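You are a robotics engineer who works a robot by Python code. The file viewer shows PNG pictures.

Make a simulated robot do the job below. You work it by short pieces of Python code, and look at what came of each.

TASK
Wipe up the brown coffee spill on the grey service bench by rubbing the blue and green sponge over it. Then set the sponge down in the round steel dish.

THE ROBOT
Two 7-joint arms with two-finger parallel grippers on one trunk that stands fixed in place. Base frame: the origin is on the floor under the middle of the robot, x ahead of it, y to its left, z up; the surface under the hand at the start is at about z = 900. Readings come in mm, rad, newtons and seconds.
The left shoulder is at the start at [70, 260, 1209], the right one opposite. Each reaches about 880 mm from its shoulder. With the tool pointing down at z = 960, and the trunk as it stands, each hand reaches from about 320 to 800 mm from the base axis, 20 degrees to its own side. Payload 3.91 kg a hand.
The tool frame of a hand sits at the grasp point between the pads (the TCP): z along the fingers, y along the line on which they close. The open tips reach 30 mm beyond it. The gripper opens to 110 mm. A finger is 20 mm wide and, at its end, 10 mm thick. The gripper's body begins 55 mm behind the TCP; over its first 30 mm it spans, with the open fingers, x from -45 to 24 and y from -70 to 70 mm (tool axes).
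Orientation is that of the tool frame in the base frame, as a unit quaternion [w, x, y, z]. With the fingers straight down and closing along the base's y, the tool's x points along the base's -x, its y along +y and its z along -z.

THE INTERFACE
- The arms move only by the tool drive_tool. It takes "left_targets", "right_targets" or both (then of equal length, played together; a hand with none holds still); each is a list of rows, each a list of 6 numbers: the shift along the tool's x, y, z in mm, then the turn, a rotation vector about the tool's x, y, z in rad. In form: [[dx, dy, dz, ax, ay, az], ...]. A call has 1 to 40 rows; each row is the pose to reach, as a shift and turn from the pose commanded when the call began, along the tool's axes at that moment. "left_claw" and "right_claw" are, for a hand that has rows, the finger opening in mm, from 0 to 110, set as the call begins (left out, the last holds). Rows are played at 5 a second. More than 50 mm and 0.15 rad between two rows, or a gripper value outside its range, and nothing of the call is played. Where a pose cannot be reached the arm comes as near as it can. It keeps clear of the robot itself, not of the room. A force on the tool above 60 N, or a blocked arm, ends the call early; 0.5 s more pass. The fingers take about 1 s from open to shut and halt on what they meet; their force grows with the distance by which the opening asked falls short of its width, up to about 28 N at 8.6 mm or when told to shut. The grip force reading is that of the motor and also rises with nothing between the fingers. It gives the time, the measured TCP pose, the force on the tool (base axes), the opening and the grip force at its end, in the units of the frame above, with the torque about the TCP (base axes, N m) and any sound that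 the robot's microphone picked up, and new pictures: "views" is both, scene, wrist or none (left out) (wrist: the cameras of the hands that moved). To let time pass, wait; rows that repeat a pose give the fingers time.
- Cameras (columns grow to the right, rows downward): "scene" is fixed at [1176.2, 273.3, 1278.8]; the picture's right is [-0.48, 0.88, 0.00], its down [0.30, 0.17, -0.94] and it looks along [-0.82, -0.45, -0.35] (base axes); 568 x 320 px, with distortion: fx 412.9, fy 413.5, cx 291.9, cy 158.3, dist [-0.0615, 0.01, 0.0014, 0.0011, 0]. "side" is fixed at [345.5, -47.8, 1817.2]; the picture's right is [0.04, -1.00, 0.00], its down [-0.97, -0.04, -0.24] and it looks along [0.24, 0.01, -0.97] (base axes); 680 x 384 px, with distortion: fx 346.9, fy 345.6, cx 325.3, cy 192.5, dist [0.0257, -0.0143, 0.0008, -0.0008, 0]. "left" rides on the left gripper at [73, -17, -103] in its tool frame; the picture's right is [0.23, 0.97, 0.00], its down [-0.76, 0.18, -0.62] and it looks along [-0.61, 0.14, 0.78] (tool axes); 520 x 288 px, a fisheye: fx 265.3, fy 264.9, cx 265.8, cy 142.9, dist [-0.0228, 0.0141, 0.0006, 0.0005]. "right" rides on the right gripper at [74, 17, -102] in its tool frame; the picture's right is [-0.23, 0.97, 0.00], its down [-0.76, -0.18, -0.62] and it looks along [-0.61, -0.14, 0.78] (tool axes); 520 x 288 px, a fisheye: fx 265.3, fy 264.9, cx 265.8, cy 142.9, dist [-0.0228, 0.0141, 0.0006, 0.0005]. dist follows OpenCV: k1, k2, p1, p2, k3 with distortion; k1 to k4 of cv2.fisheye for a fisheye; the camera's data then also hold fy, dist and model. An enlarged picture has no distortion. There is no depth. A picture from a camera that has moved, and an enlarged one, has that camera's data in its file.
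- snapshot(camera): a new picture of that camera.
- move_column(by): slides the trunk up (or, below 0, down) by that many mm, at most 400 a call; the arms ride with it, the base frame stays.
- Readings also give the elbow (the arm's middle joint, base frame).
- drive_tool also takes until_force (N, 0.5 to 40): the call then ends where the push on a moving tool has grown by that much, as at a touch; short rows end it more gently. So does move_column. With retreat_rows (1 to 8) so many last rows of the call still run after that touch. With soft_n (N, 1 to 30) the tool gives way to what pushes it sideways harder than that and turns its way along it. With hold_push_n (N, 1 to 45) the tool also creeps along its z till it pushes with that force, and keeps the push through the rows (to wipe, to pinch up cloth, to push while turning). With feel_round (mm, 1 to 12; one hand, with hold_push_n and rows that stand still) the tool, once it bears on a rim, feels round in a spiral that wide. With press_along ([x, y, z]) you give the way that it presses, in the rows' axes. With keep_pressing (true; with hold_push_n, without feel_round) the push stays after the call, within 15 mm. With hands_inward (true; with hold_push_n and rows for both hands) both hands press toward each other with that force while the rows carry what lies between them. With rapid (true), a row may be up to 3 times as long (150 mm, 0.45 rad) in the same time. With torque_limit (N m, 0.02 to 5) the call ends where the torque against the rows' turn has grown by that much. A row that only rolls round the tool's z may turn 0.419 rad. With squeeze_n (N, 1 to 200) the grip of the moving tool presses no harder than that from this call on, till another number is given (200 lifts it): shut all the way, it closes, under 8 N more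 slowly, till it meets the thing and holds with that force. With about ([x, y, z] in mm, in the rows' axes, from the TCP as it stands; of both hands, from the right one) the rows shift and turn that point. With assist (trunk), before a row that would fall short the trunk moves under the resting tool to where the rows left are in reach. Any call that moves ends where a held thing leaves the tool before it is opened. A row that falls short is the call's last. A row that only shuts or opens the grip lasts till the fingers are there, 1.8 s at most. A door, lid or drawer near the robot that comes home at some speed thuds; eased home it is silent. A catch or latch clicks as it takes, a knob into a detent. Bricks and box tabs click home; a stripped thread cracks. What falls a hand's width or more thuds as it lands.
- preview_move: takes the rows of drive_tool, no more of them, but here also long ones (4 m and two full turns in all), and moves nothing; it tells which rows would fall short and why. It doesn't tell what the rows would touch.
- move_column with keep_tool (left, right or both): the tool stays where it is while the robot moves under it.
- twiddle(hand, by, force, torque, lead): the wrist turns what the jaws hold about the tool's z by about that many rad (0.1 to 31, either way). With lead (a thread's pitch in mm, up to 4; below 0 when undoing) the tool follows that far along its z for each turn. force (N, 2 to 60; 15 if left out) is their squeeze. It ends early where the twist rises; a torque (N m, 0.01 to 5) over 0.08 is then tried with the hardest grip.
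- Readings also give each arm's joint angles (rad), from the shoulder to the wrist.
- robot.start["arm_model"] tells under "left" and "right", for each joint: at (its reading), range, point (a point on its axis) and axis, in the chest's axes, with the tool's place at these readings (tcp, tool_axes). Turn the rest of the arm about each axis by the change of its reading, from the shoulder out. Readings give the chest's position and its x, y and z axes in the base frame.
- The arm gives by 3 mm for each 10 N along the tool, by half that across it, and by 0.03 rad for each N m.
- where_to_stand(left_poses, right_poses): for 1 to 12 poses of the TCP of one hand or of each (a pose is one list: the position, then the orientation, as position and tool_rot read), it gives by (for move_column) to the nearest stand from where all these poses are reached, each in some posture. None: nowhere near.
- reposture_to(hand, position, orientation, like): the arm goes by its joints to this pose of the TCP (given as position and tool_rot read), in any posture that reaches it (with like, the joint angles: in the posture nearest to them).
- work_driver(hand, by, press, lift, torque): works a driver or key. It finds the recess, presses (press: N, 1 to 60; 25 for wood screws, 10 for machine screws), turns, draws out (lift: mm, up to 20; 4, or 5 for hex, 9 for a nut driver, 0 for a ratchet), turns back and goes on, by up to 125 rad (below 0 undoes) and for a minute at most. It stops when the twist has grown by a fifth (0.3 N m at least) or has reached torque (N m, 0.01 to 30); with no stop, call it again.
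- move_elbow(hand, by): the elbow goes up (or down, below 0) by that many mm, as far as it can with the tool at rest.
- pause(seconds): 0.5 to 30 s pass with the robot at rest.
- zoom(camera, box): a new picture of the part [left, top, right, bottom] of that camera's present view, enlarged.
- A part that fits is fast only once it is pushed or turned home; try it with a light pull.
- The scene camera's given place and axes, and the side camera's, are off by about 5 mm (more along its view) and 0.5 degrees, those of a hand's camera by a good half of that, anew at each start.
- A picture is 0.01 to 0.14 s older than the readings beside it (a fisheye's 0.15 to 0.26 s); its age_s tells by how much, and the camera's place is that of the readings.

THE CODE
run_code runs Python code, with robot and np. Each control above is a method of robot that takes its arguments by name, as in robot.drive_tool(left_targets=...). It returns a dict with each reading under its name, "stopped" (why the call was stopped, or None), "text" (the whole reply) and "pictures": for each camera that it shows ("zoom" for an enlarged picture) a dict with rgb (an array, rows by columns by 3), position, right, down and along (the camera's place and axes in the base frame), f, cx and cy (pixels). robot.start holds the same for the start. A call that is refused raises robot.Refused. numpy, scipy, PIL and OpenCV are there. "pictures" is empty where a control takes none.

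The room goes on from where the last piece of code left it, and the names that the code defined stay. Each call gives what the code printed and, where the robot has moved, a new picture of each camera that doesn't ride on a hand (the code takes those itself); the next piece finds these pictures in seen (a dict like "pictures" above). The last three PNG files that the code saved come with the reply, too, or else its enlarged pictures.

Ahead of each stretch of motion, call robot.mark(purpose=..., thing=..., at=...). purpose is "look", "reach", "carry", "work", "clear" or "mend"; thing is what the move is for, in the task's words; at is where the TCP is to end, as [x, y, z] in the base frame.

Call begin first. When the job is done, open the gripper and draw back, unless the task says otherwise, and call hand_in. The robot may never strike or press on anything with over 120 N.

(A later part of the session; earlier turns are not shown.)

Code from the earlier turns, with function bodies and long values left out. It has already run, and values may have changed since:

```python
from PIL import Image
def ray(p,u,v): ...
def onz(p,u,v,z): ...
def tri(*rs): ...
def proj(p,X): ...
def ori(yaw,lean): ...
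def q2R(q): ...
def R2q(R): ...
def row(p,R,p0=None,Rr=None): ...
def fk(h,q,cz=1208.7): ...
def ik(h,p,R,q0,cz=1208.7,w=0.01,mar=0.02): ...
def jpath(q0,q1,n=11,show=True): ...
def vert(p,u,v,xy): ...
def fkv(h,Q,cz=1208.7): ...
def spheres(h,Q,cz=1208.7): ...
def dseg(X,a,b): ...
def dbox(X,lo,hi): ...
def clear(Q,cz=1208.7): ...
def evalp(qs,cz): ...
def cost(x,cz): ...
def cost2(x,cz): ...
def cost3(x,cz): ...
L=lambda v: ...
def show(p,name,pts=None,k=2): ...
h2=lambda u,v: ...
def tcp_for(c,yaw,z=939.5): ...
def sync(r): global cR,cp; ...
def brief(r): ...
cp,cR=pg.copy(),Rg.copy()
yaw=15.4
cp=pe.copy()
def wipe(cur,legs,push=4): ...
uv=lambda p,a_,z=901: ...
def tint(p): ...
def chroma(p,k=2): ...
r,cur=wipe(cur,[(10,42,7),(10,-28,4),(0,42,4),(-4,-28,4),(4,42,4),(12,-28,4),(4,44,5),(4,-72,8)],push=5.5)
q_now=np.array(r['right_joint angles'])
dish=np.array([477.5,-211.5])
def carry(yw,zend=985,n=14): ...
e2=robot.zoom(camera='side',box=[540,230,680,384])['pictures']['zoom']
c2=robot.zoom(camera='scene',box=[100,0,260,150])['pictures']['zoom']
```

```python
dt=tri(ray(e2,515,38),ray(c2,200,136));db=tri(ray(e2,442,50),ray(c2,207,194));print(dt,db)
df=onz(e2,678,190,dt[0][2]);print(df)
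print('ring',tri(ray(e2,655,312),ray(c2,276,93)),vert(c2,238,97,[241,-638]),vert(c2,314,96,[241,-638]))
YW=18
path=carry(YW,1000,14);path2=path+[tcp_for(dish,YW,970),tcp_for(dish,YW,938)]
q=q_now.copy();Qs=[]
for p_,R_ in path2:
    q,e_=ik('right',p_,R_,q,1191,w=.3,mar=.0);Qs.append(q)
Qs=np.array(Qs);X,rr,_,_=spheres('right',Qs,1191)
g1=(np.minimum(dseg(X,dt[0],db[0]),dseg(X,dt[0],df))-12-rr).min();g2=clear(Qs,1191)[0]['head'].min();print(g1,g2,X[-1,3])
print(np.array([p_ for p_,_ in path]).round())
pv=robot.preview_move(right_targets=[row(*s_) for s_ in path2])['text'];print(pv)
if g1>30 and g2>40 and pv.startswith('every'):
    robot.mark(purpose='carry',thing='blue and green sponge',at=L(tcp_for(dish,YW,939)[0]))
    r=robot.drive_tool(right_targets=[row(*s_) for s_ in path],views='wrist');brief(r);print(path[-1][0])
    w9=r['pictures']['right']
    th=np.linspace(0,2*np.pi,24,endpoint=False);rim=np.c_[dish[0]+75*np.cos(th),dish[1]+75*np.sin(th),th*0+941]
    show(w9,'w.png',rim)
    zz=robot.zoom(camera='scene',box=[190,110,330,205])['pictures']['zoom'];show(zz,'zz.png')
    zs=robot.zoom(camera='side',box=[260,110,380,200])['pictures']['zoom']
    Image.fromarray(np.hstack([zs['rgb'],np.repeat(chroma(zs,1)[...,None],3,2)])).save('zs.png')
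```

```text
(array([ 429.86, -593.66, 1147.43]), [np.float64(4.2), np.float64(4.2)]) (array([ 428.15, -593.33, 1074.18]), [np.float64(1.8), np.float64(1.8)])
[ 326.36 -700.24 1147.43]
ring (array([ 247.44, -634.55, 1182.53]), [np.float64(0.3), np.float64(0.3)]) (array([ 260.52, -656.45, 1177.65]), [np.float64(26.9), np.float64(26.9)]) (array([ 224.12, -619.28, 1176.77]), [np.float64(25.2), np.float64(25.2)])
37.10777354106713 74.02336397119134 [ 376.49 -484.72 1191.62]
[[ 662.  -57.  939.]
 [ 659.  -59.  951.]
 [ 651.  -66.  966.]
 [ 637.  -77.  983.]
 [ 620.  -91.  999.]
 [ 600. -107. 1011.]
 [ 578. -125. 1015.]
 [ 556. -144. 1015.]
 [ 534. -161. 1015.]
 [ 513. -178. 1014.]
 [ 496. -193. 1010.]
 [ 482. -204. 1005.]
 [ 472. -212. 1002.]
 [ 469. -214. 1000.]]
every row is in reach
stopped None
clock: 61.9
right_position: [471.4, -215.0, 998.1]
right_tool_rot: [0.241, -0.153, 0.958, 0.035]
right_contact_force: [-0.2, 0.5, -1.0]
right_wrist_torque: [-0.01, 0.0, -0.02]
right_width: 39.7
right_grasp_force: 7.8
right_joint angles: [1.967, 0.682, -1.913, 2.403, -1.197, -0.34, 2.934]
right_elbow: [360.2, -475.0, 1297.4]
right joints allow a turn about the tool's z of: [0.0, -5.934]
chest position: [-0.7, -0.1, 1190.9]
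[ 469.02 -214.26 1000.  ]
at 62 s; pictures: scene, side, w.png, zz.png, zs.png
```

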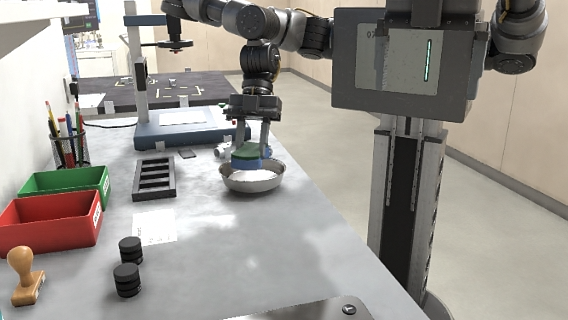

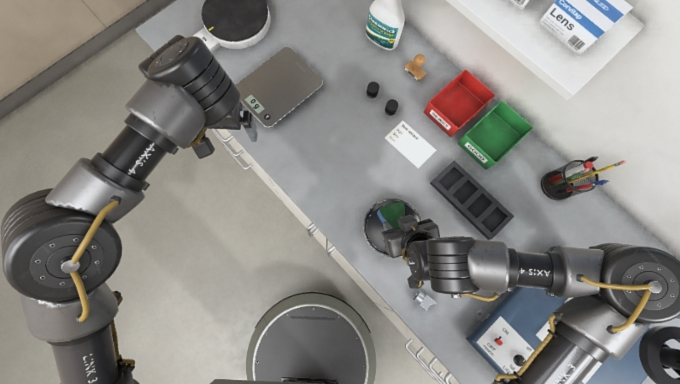

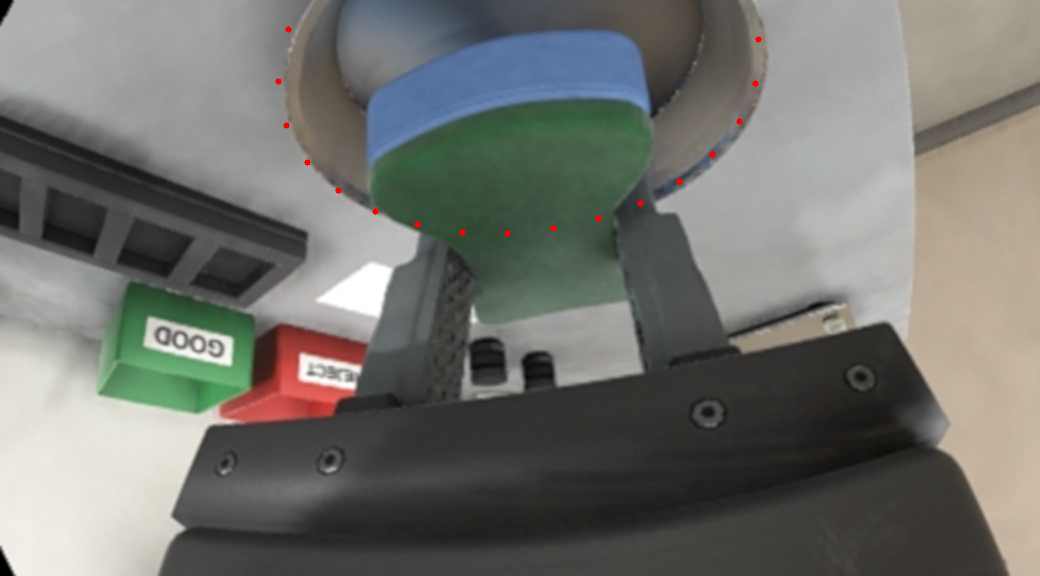

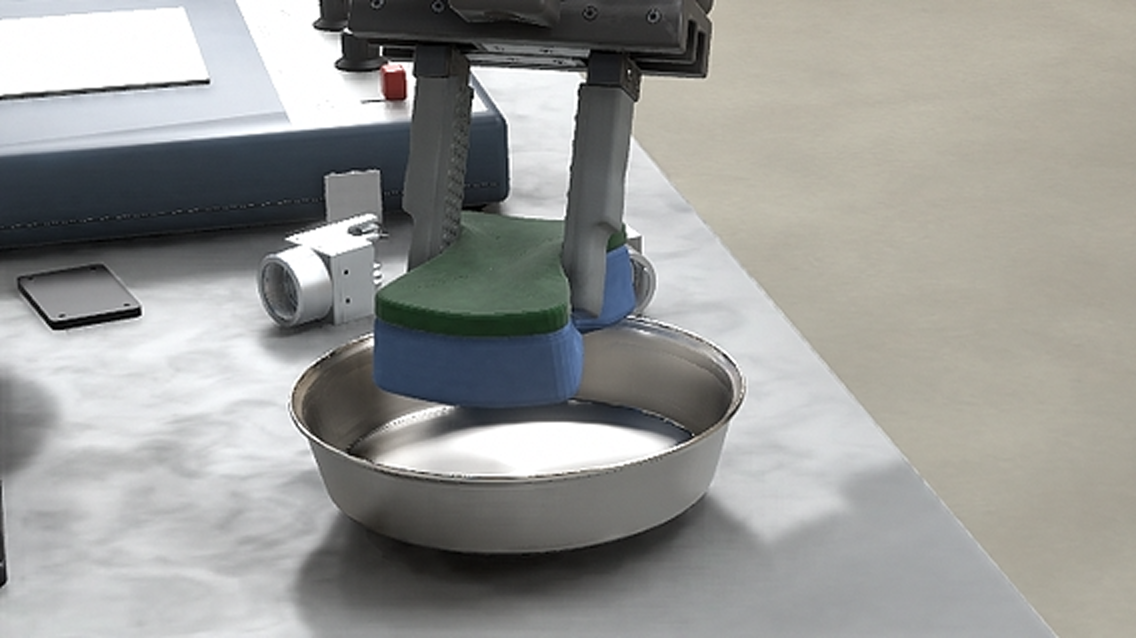

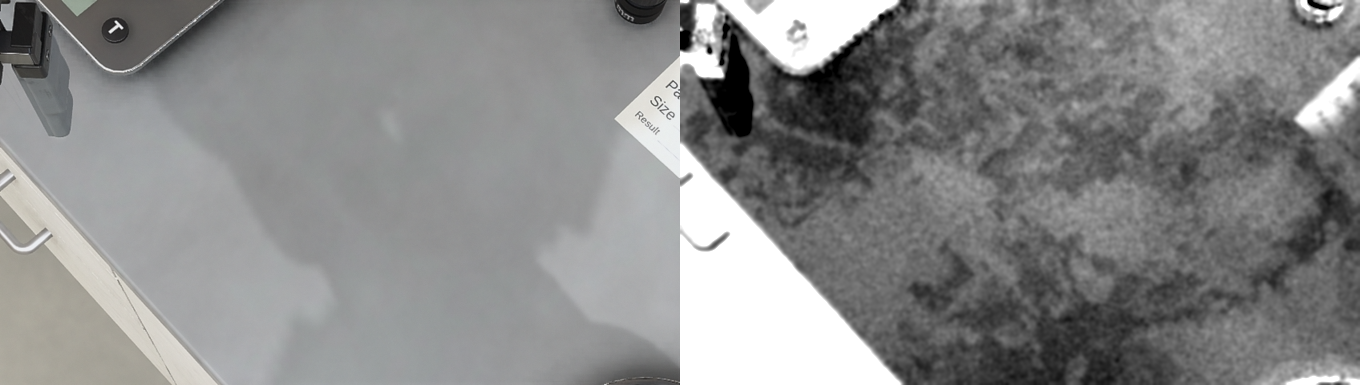

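```python
sync(r)
pf,Rf=tcp_for(dish+[-.3,2],YW+1,940.5)
rows=[]
for s_ in (.08,.27,.52,.74,.89,.97,1):
    rows.append(L(np.array(row(pf,Rf))*s_))
r=robot.drive_tool(right_targets=rows,views='wrist');brief(r);print(pf)
show(r['pictures']['right'],'w.png')
zz=robot.zoom(camera='scene',box=[190,110,330,205])['pictures']['zoom'];show(zz,'zz.png')
```

```text
stopped None
clock: 63.4
right_position: [468.3, -213.3, 946.3]
right_tool_rot: [0.244, -0.159, 0.956, 0.038]
right_contact_force: [-0.5, -1.8, 19.3]
right_wrist_torque: [-0.09, -0.12, -0.01]
right_width: 40.4
right_grasp_force: 10.6
right_joint angles: [1.813, 0.684, -1.939, 2.379, -1.159, -0.506, 2.862]
right_elbow: [376.1, -478.2, 1257.1]
right joints allow a turn about the tool's z of: [0.175, -5.76]
chest position: [-1.7, 0.5, 1190.4]
[ 468.77 -212.4   940.5 ]
at 63 s; pictures: scene, side, w.png, zz.png
```

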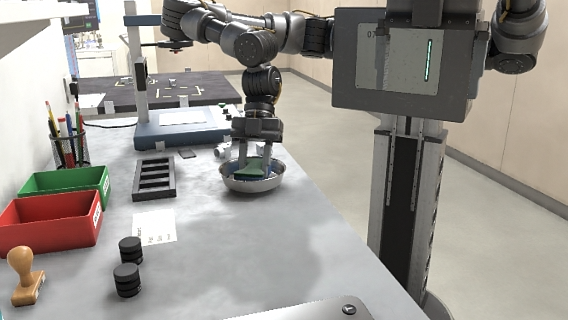

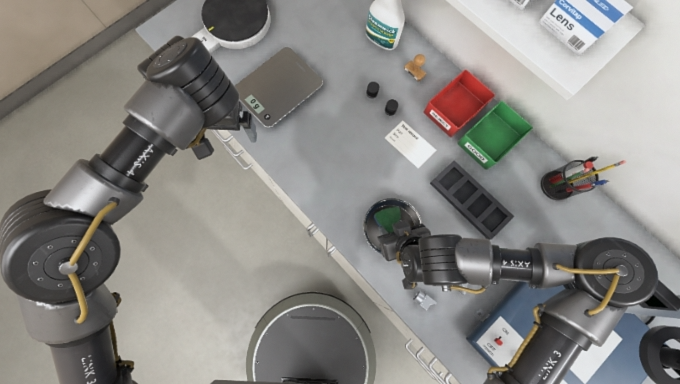

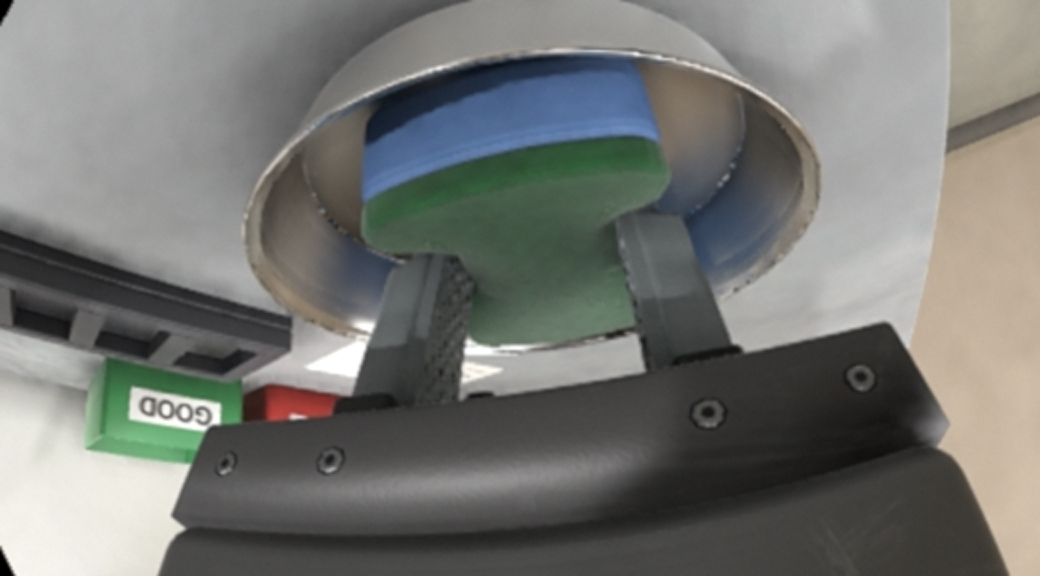

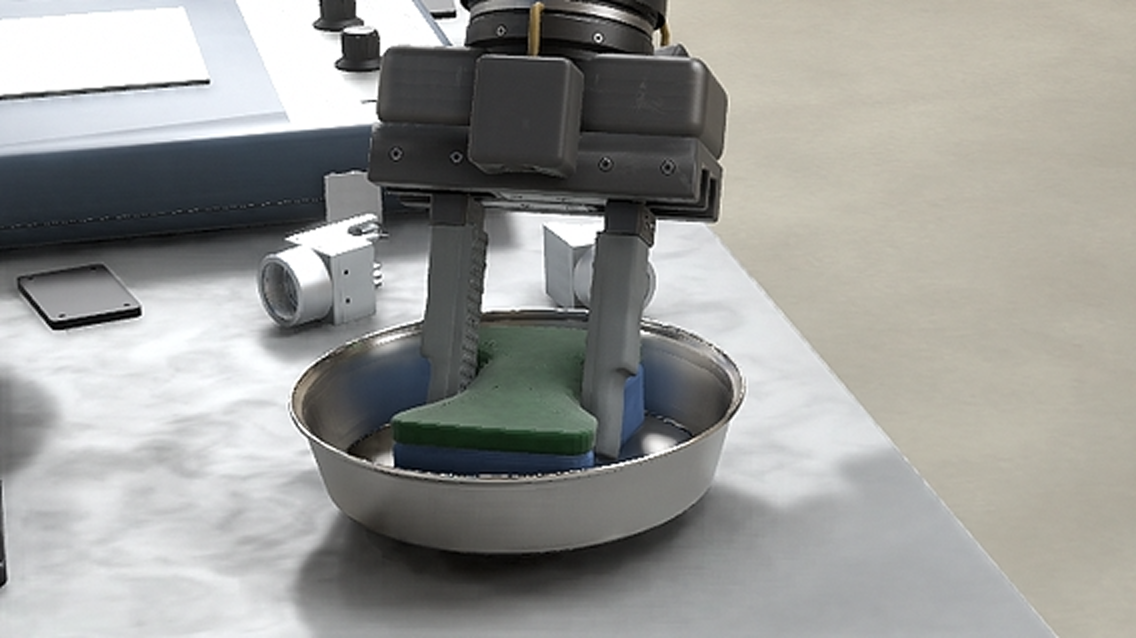

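```python
cp=pf.copy();cR=Rf.copy()
offs=[(0,0,6),(0,0,10),(0,0,11),(0,0,12),(0,0,14),(0,0,24),(1,0,48),(6,2,78),(16,5,106),(26,8,126),(30,9,133)]
rows=[row(cp+np.array(o_),ori(YW+1+o_[0]/6,28-o_[0]/4)) for o_ in offs]
pv=robot.preview_move(right_targets=rows)['text'];print(pv)
if pv.startswith('every'):
    robot.mark(purpose='clear',thing='blue and green sponge',at=L(cp+offs[-1]))
    r=robot.drive_tool(right_targets=rows,right_claw=82,views='wrist');brief(r)
    show(r['pictures']['right'],'w.png')
    zz=robot.zoom(camera='scene',box=[180,130,400,290])['pictures']['zoom'];show(zz,'zz.png')
    zs=robot.zoom(camera='side',box=[260,120,460,270])['pictures']['zoom'];show(zs,'zs.png')
```

```text
every row is in reach
stopped None
clock: 66.1
right_position: [498.5, -204.3, 1073.8]
right_tool_rot: [0.172, -0.206, 0.963, 0.037]
right_contact_force: [-0.6, -0.9, -0.5]
right_wrist_torque: [0.02, 0.01, -0.03]
right_width: 81.9
right_grasp_force: 0.0
right_joint angles: [2.103, 0.654, -1.819, 2.171, -1.236, 0.075, 2.688]
right_elbow: [347.4, -464.4, 1344.4]
right joints allow a turn about the tool's z of: [0.175, -5.585]
chest position: [0.4, -0.4, 1190.1]
at 66 s; pictures: scene, side, w.png, zz.png, zs.png
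```

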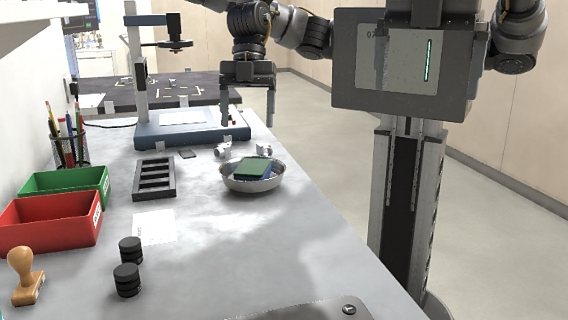

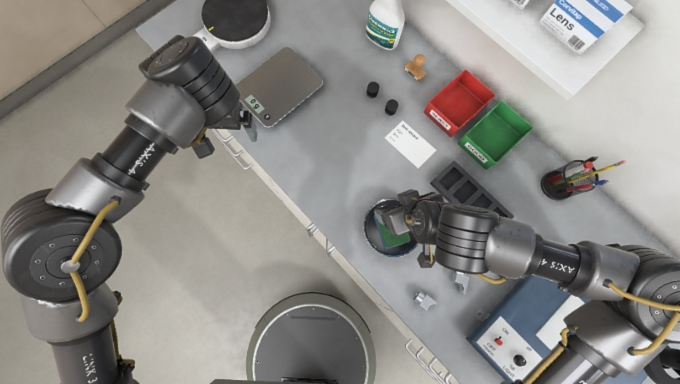

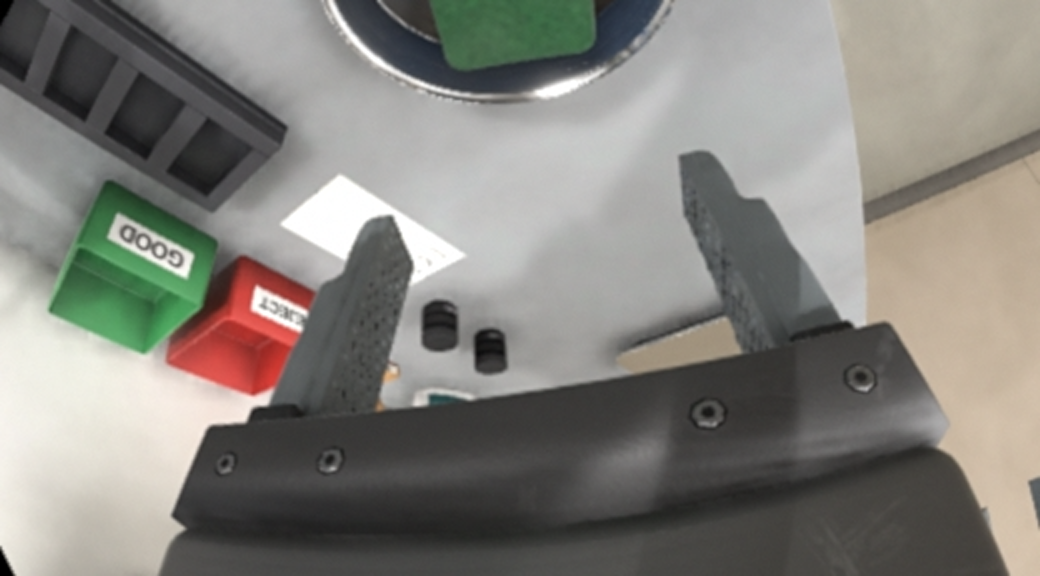

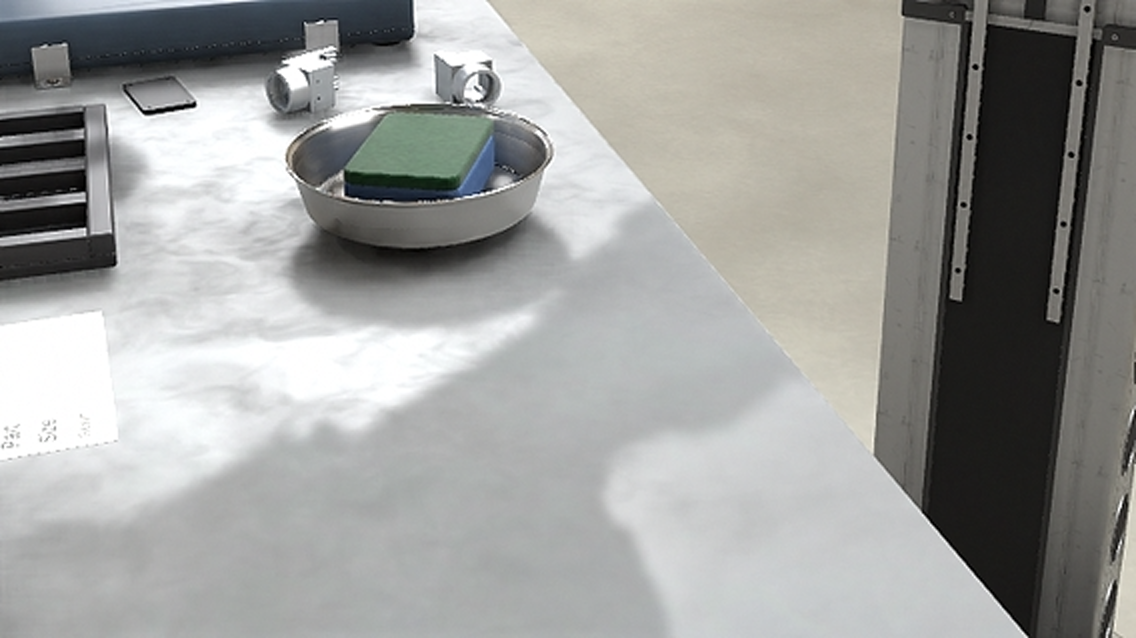

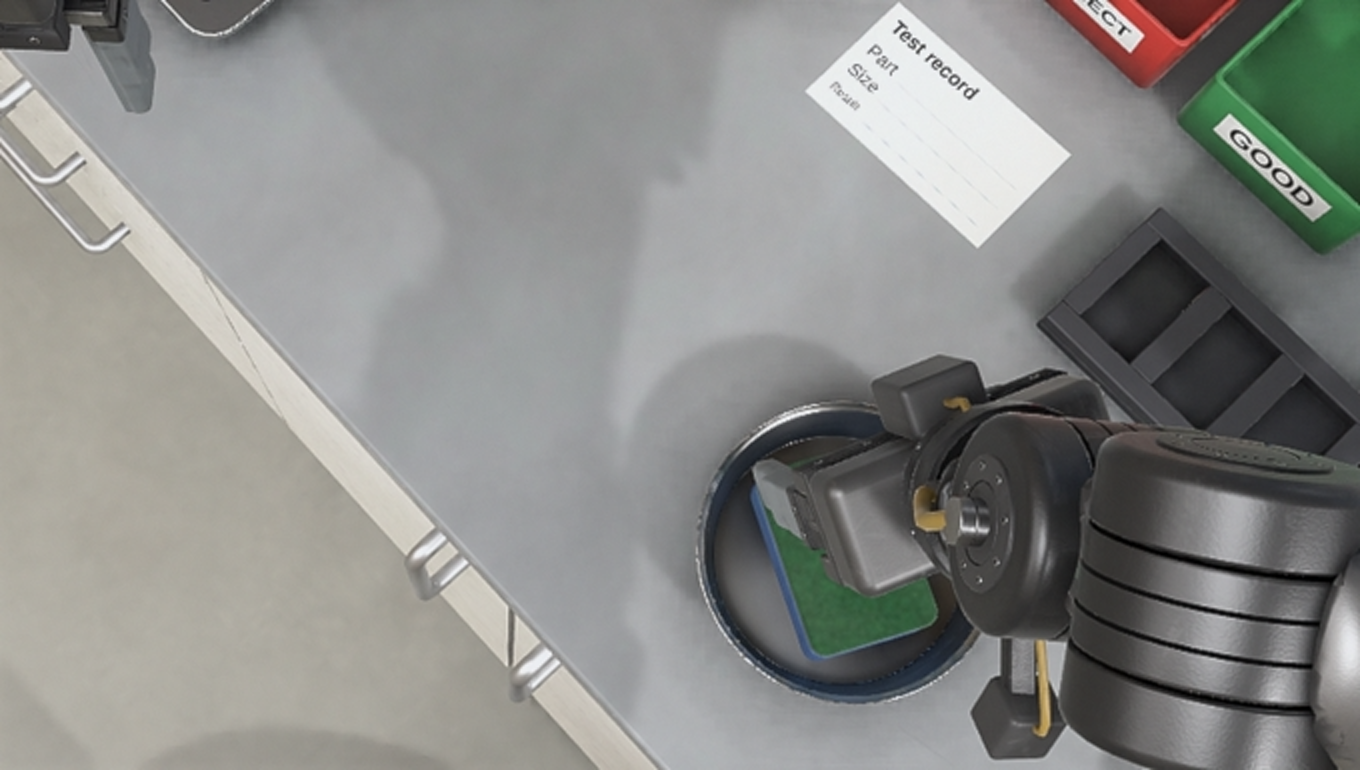

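Request:
hand_in()

```text
Handed in.
```

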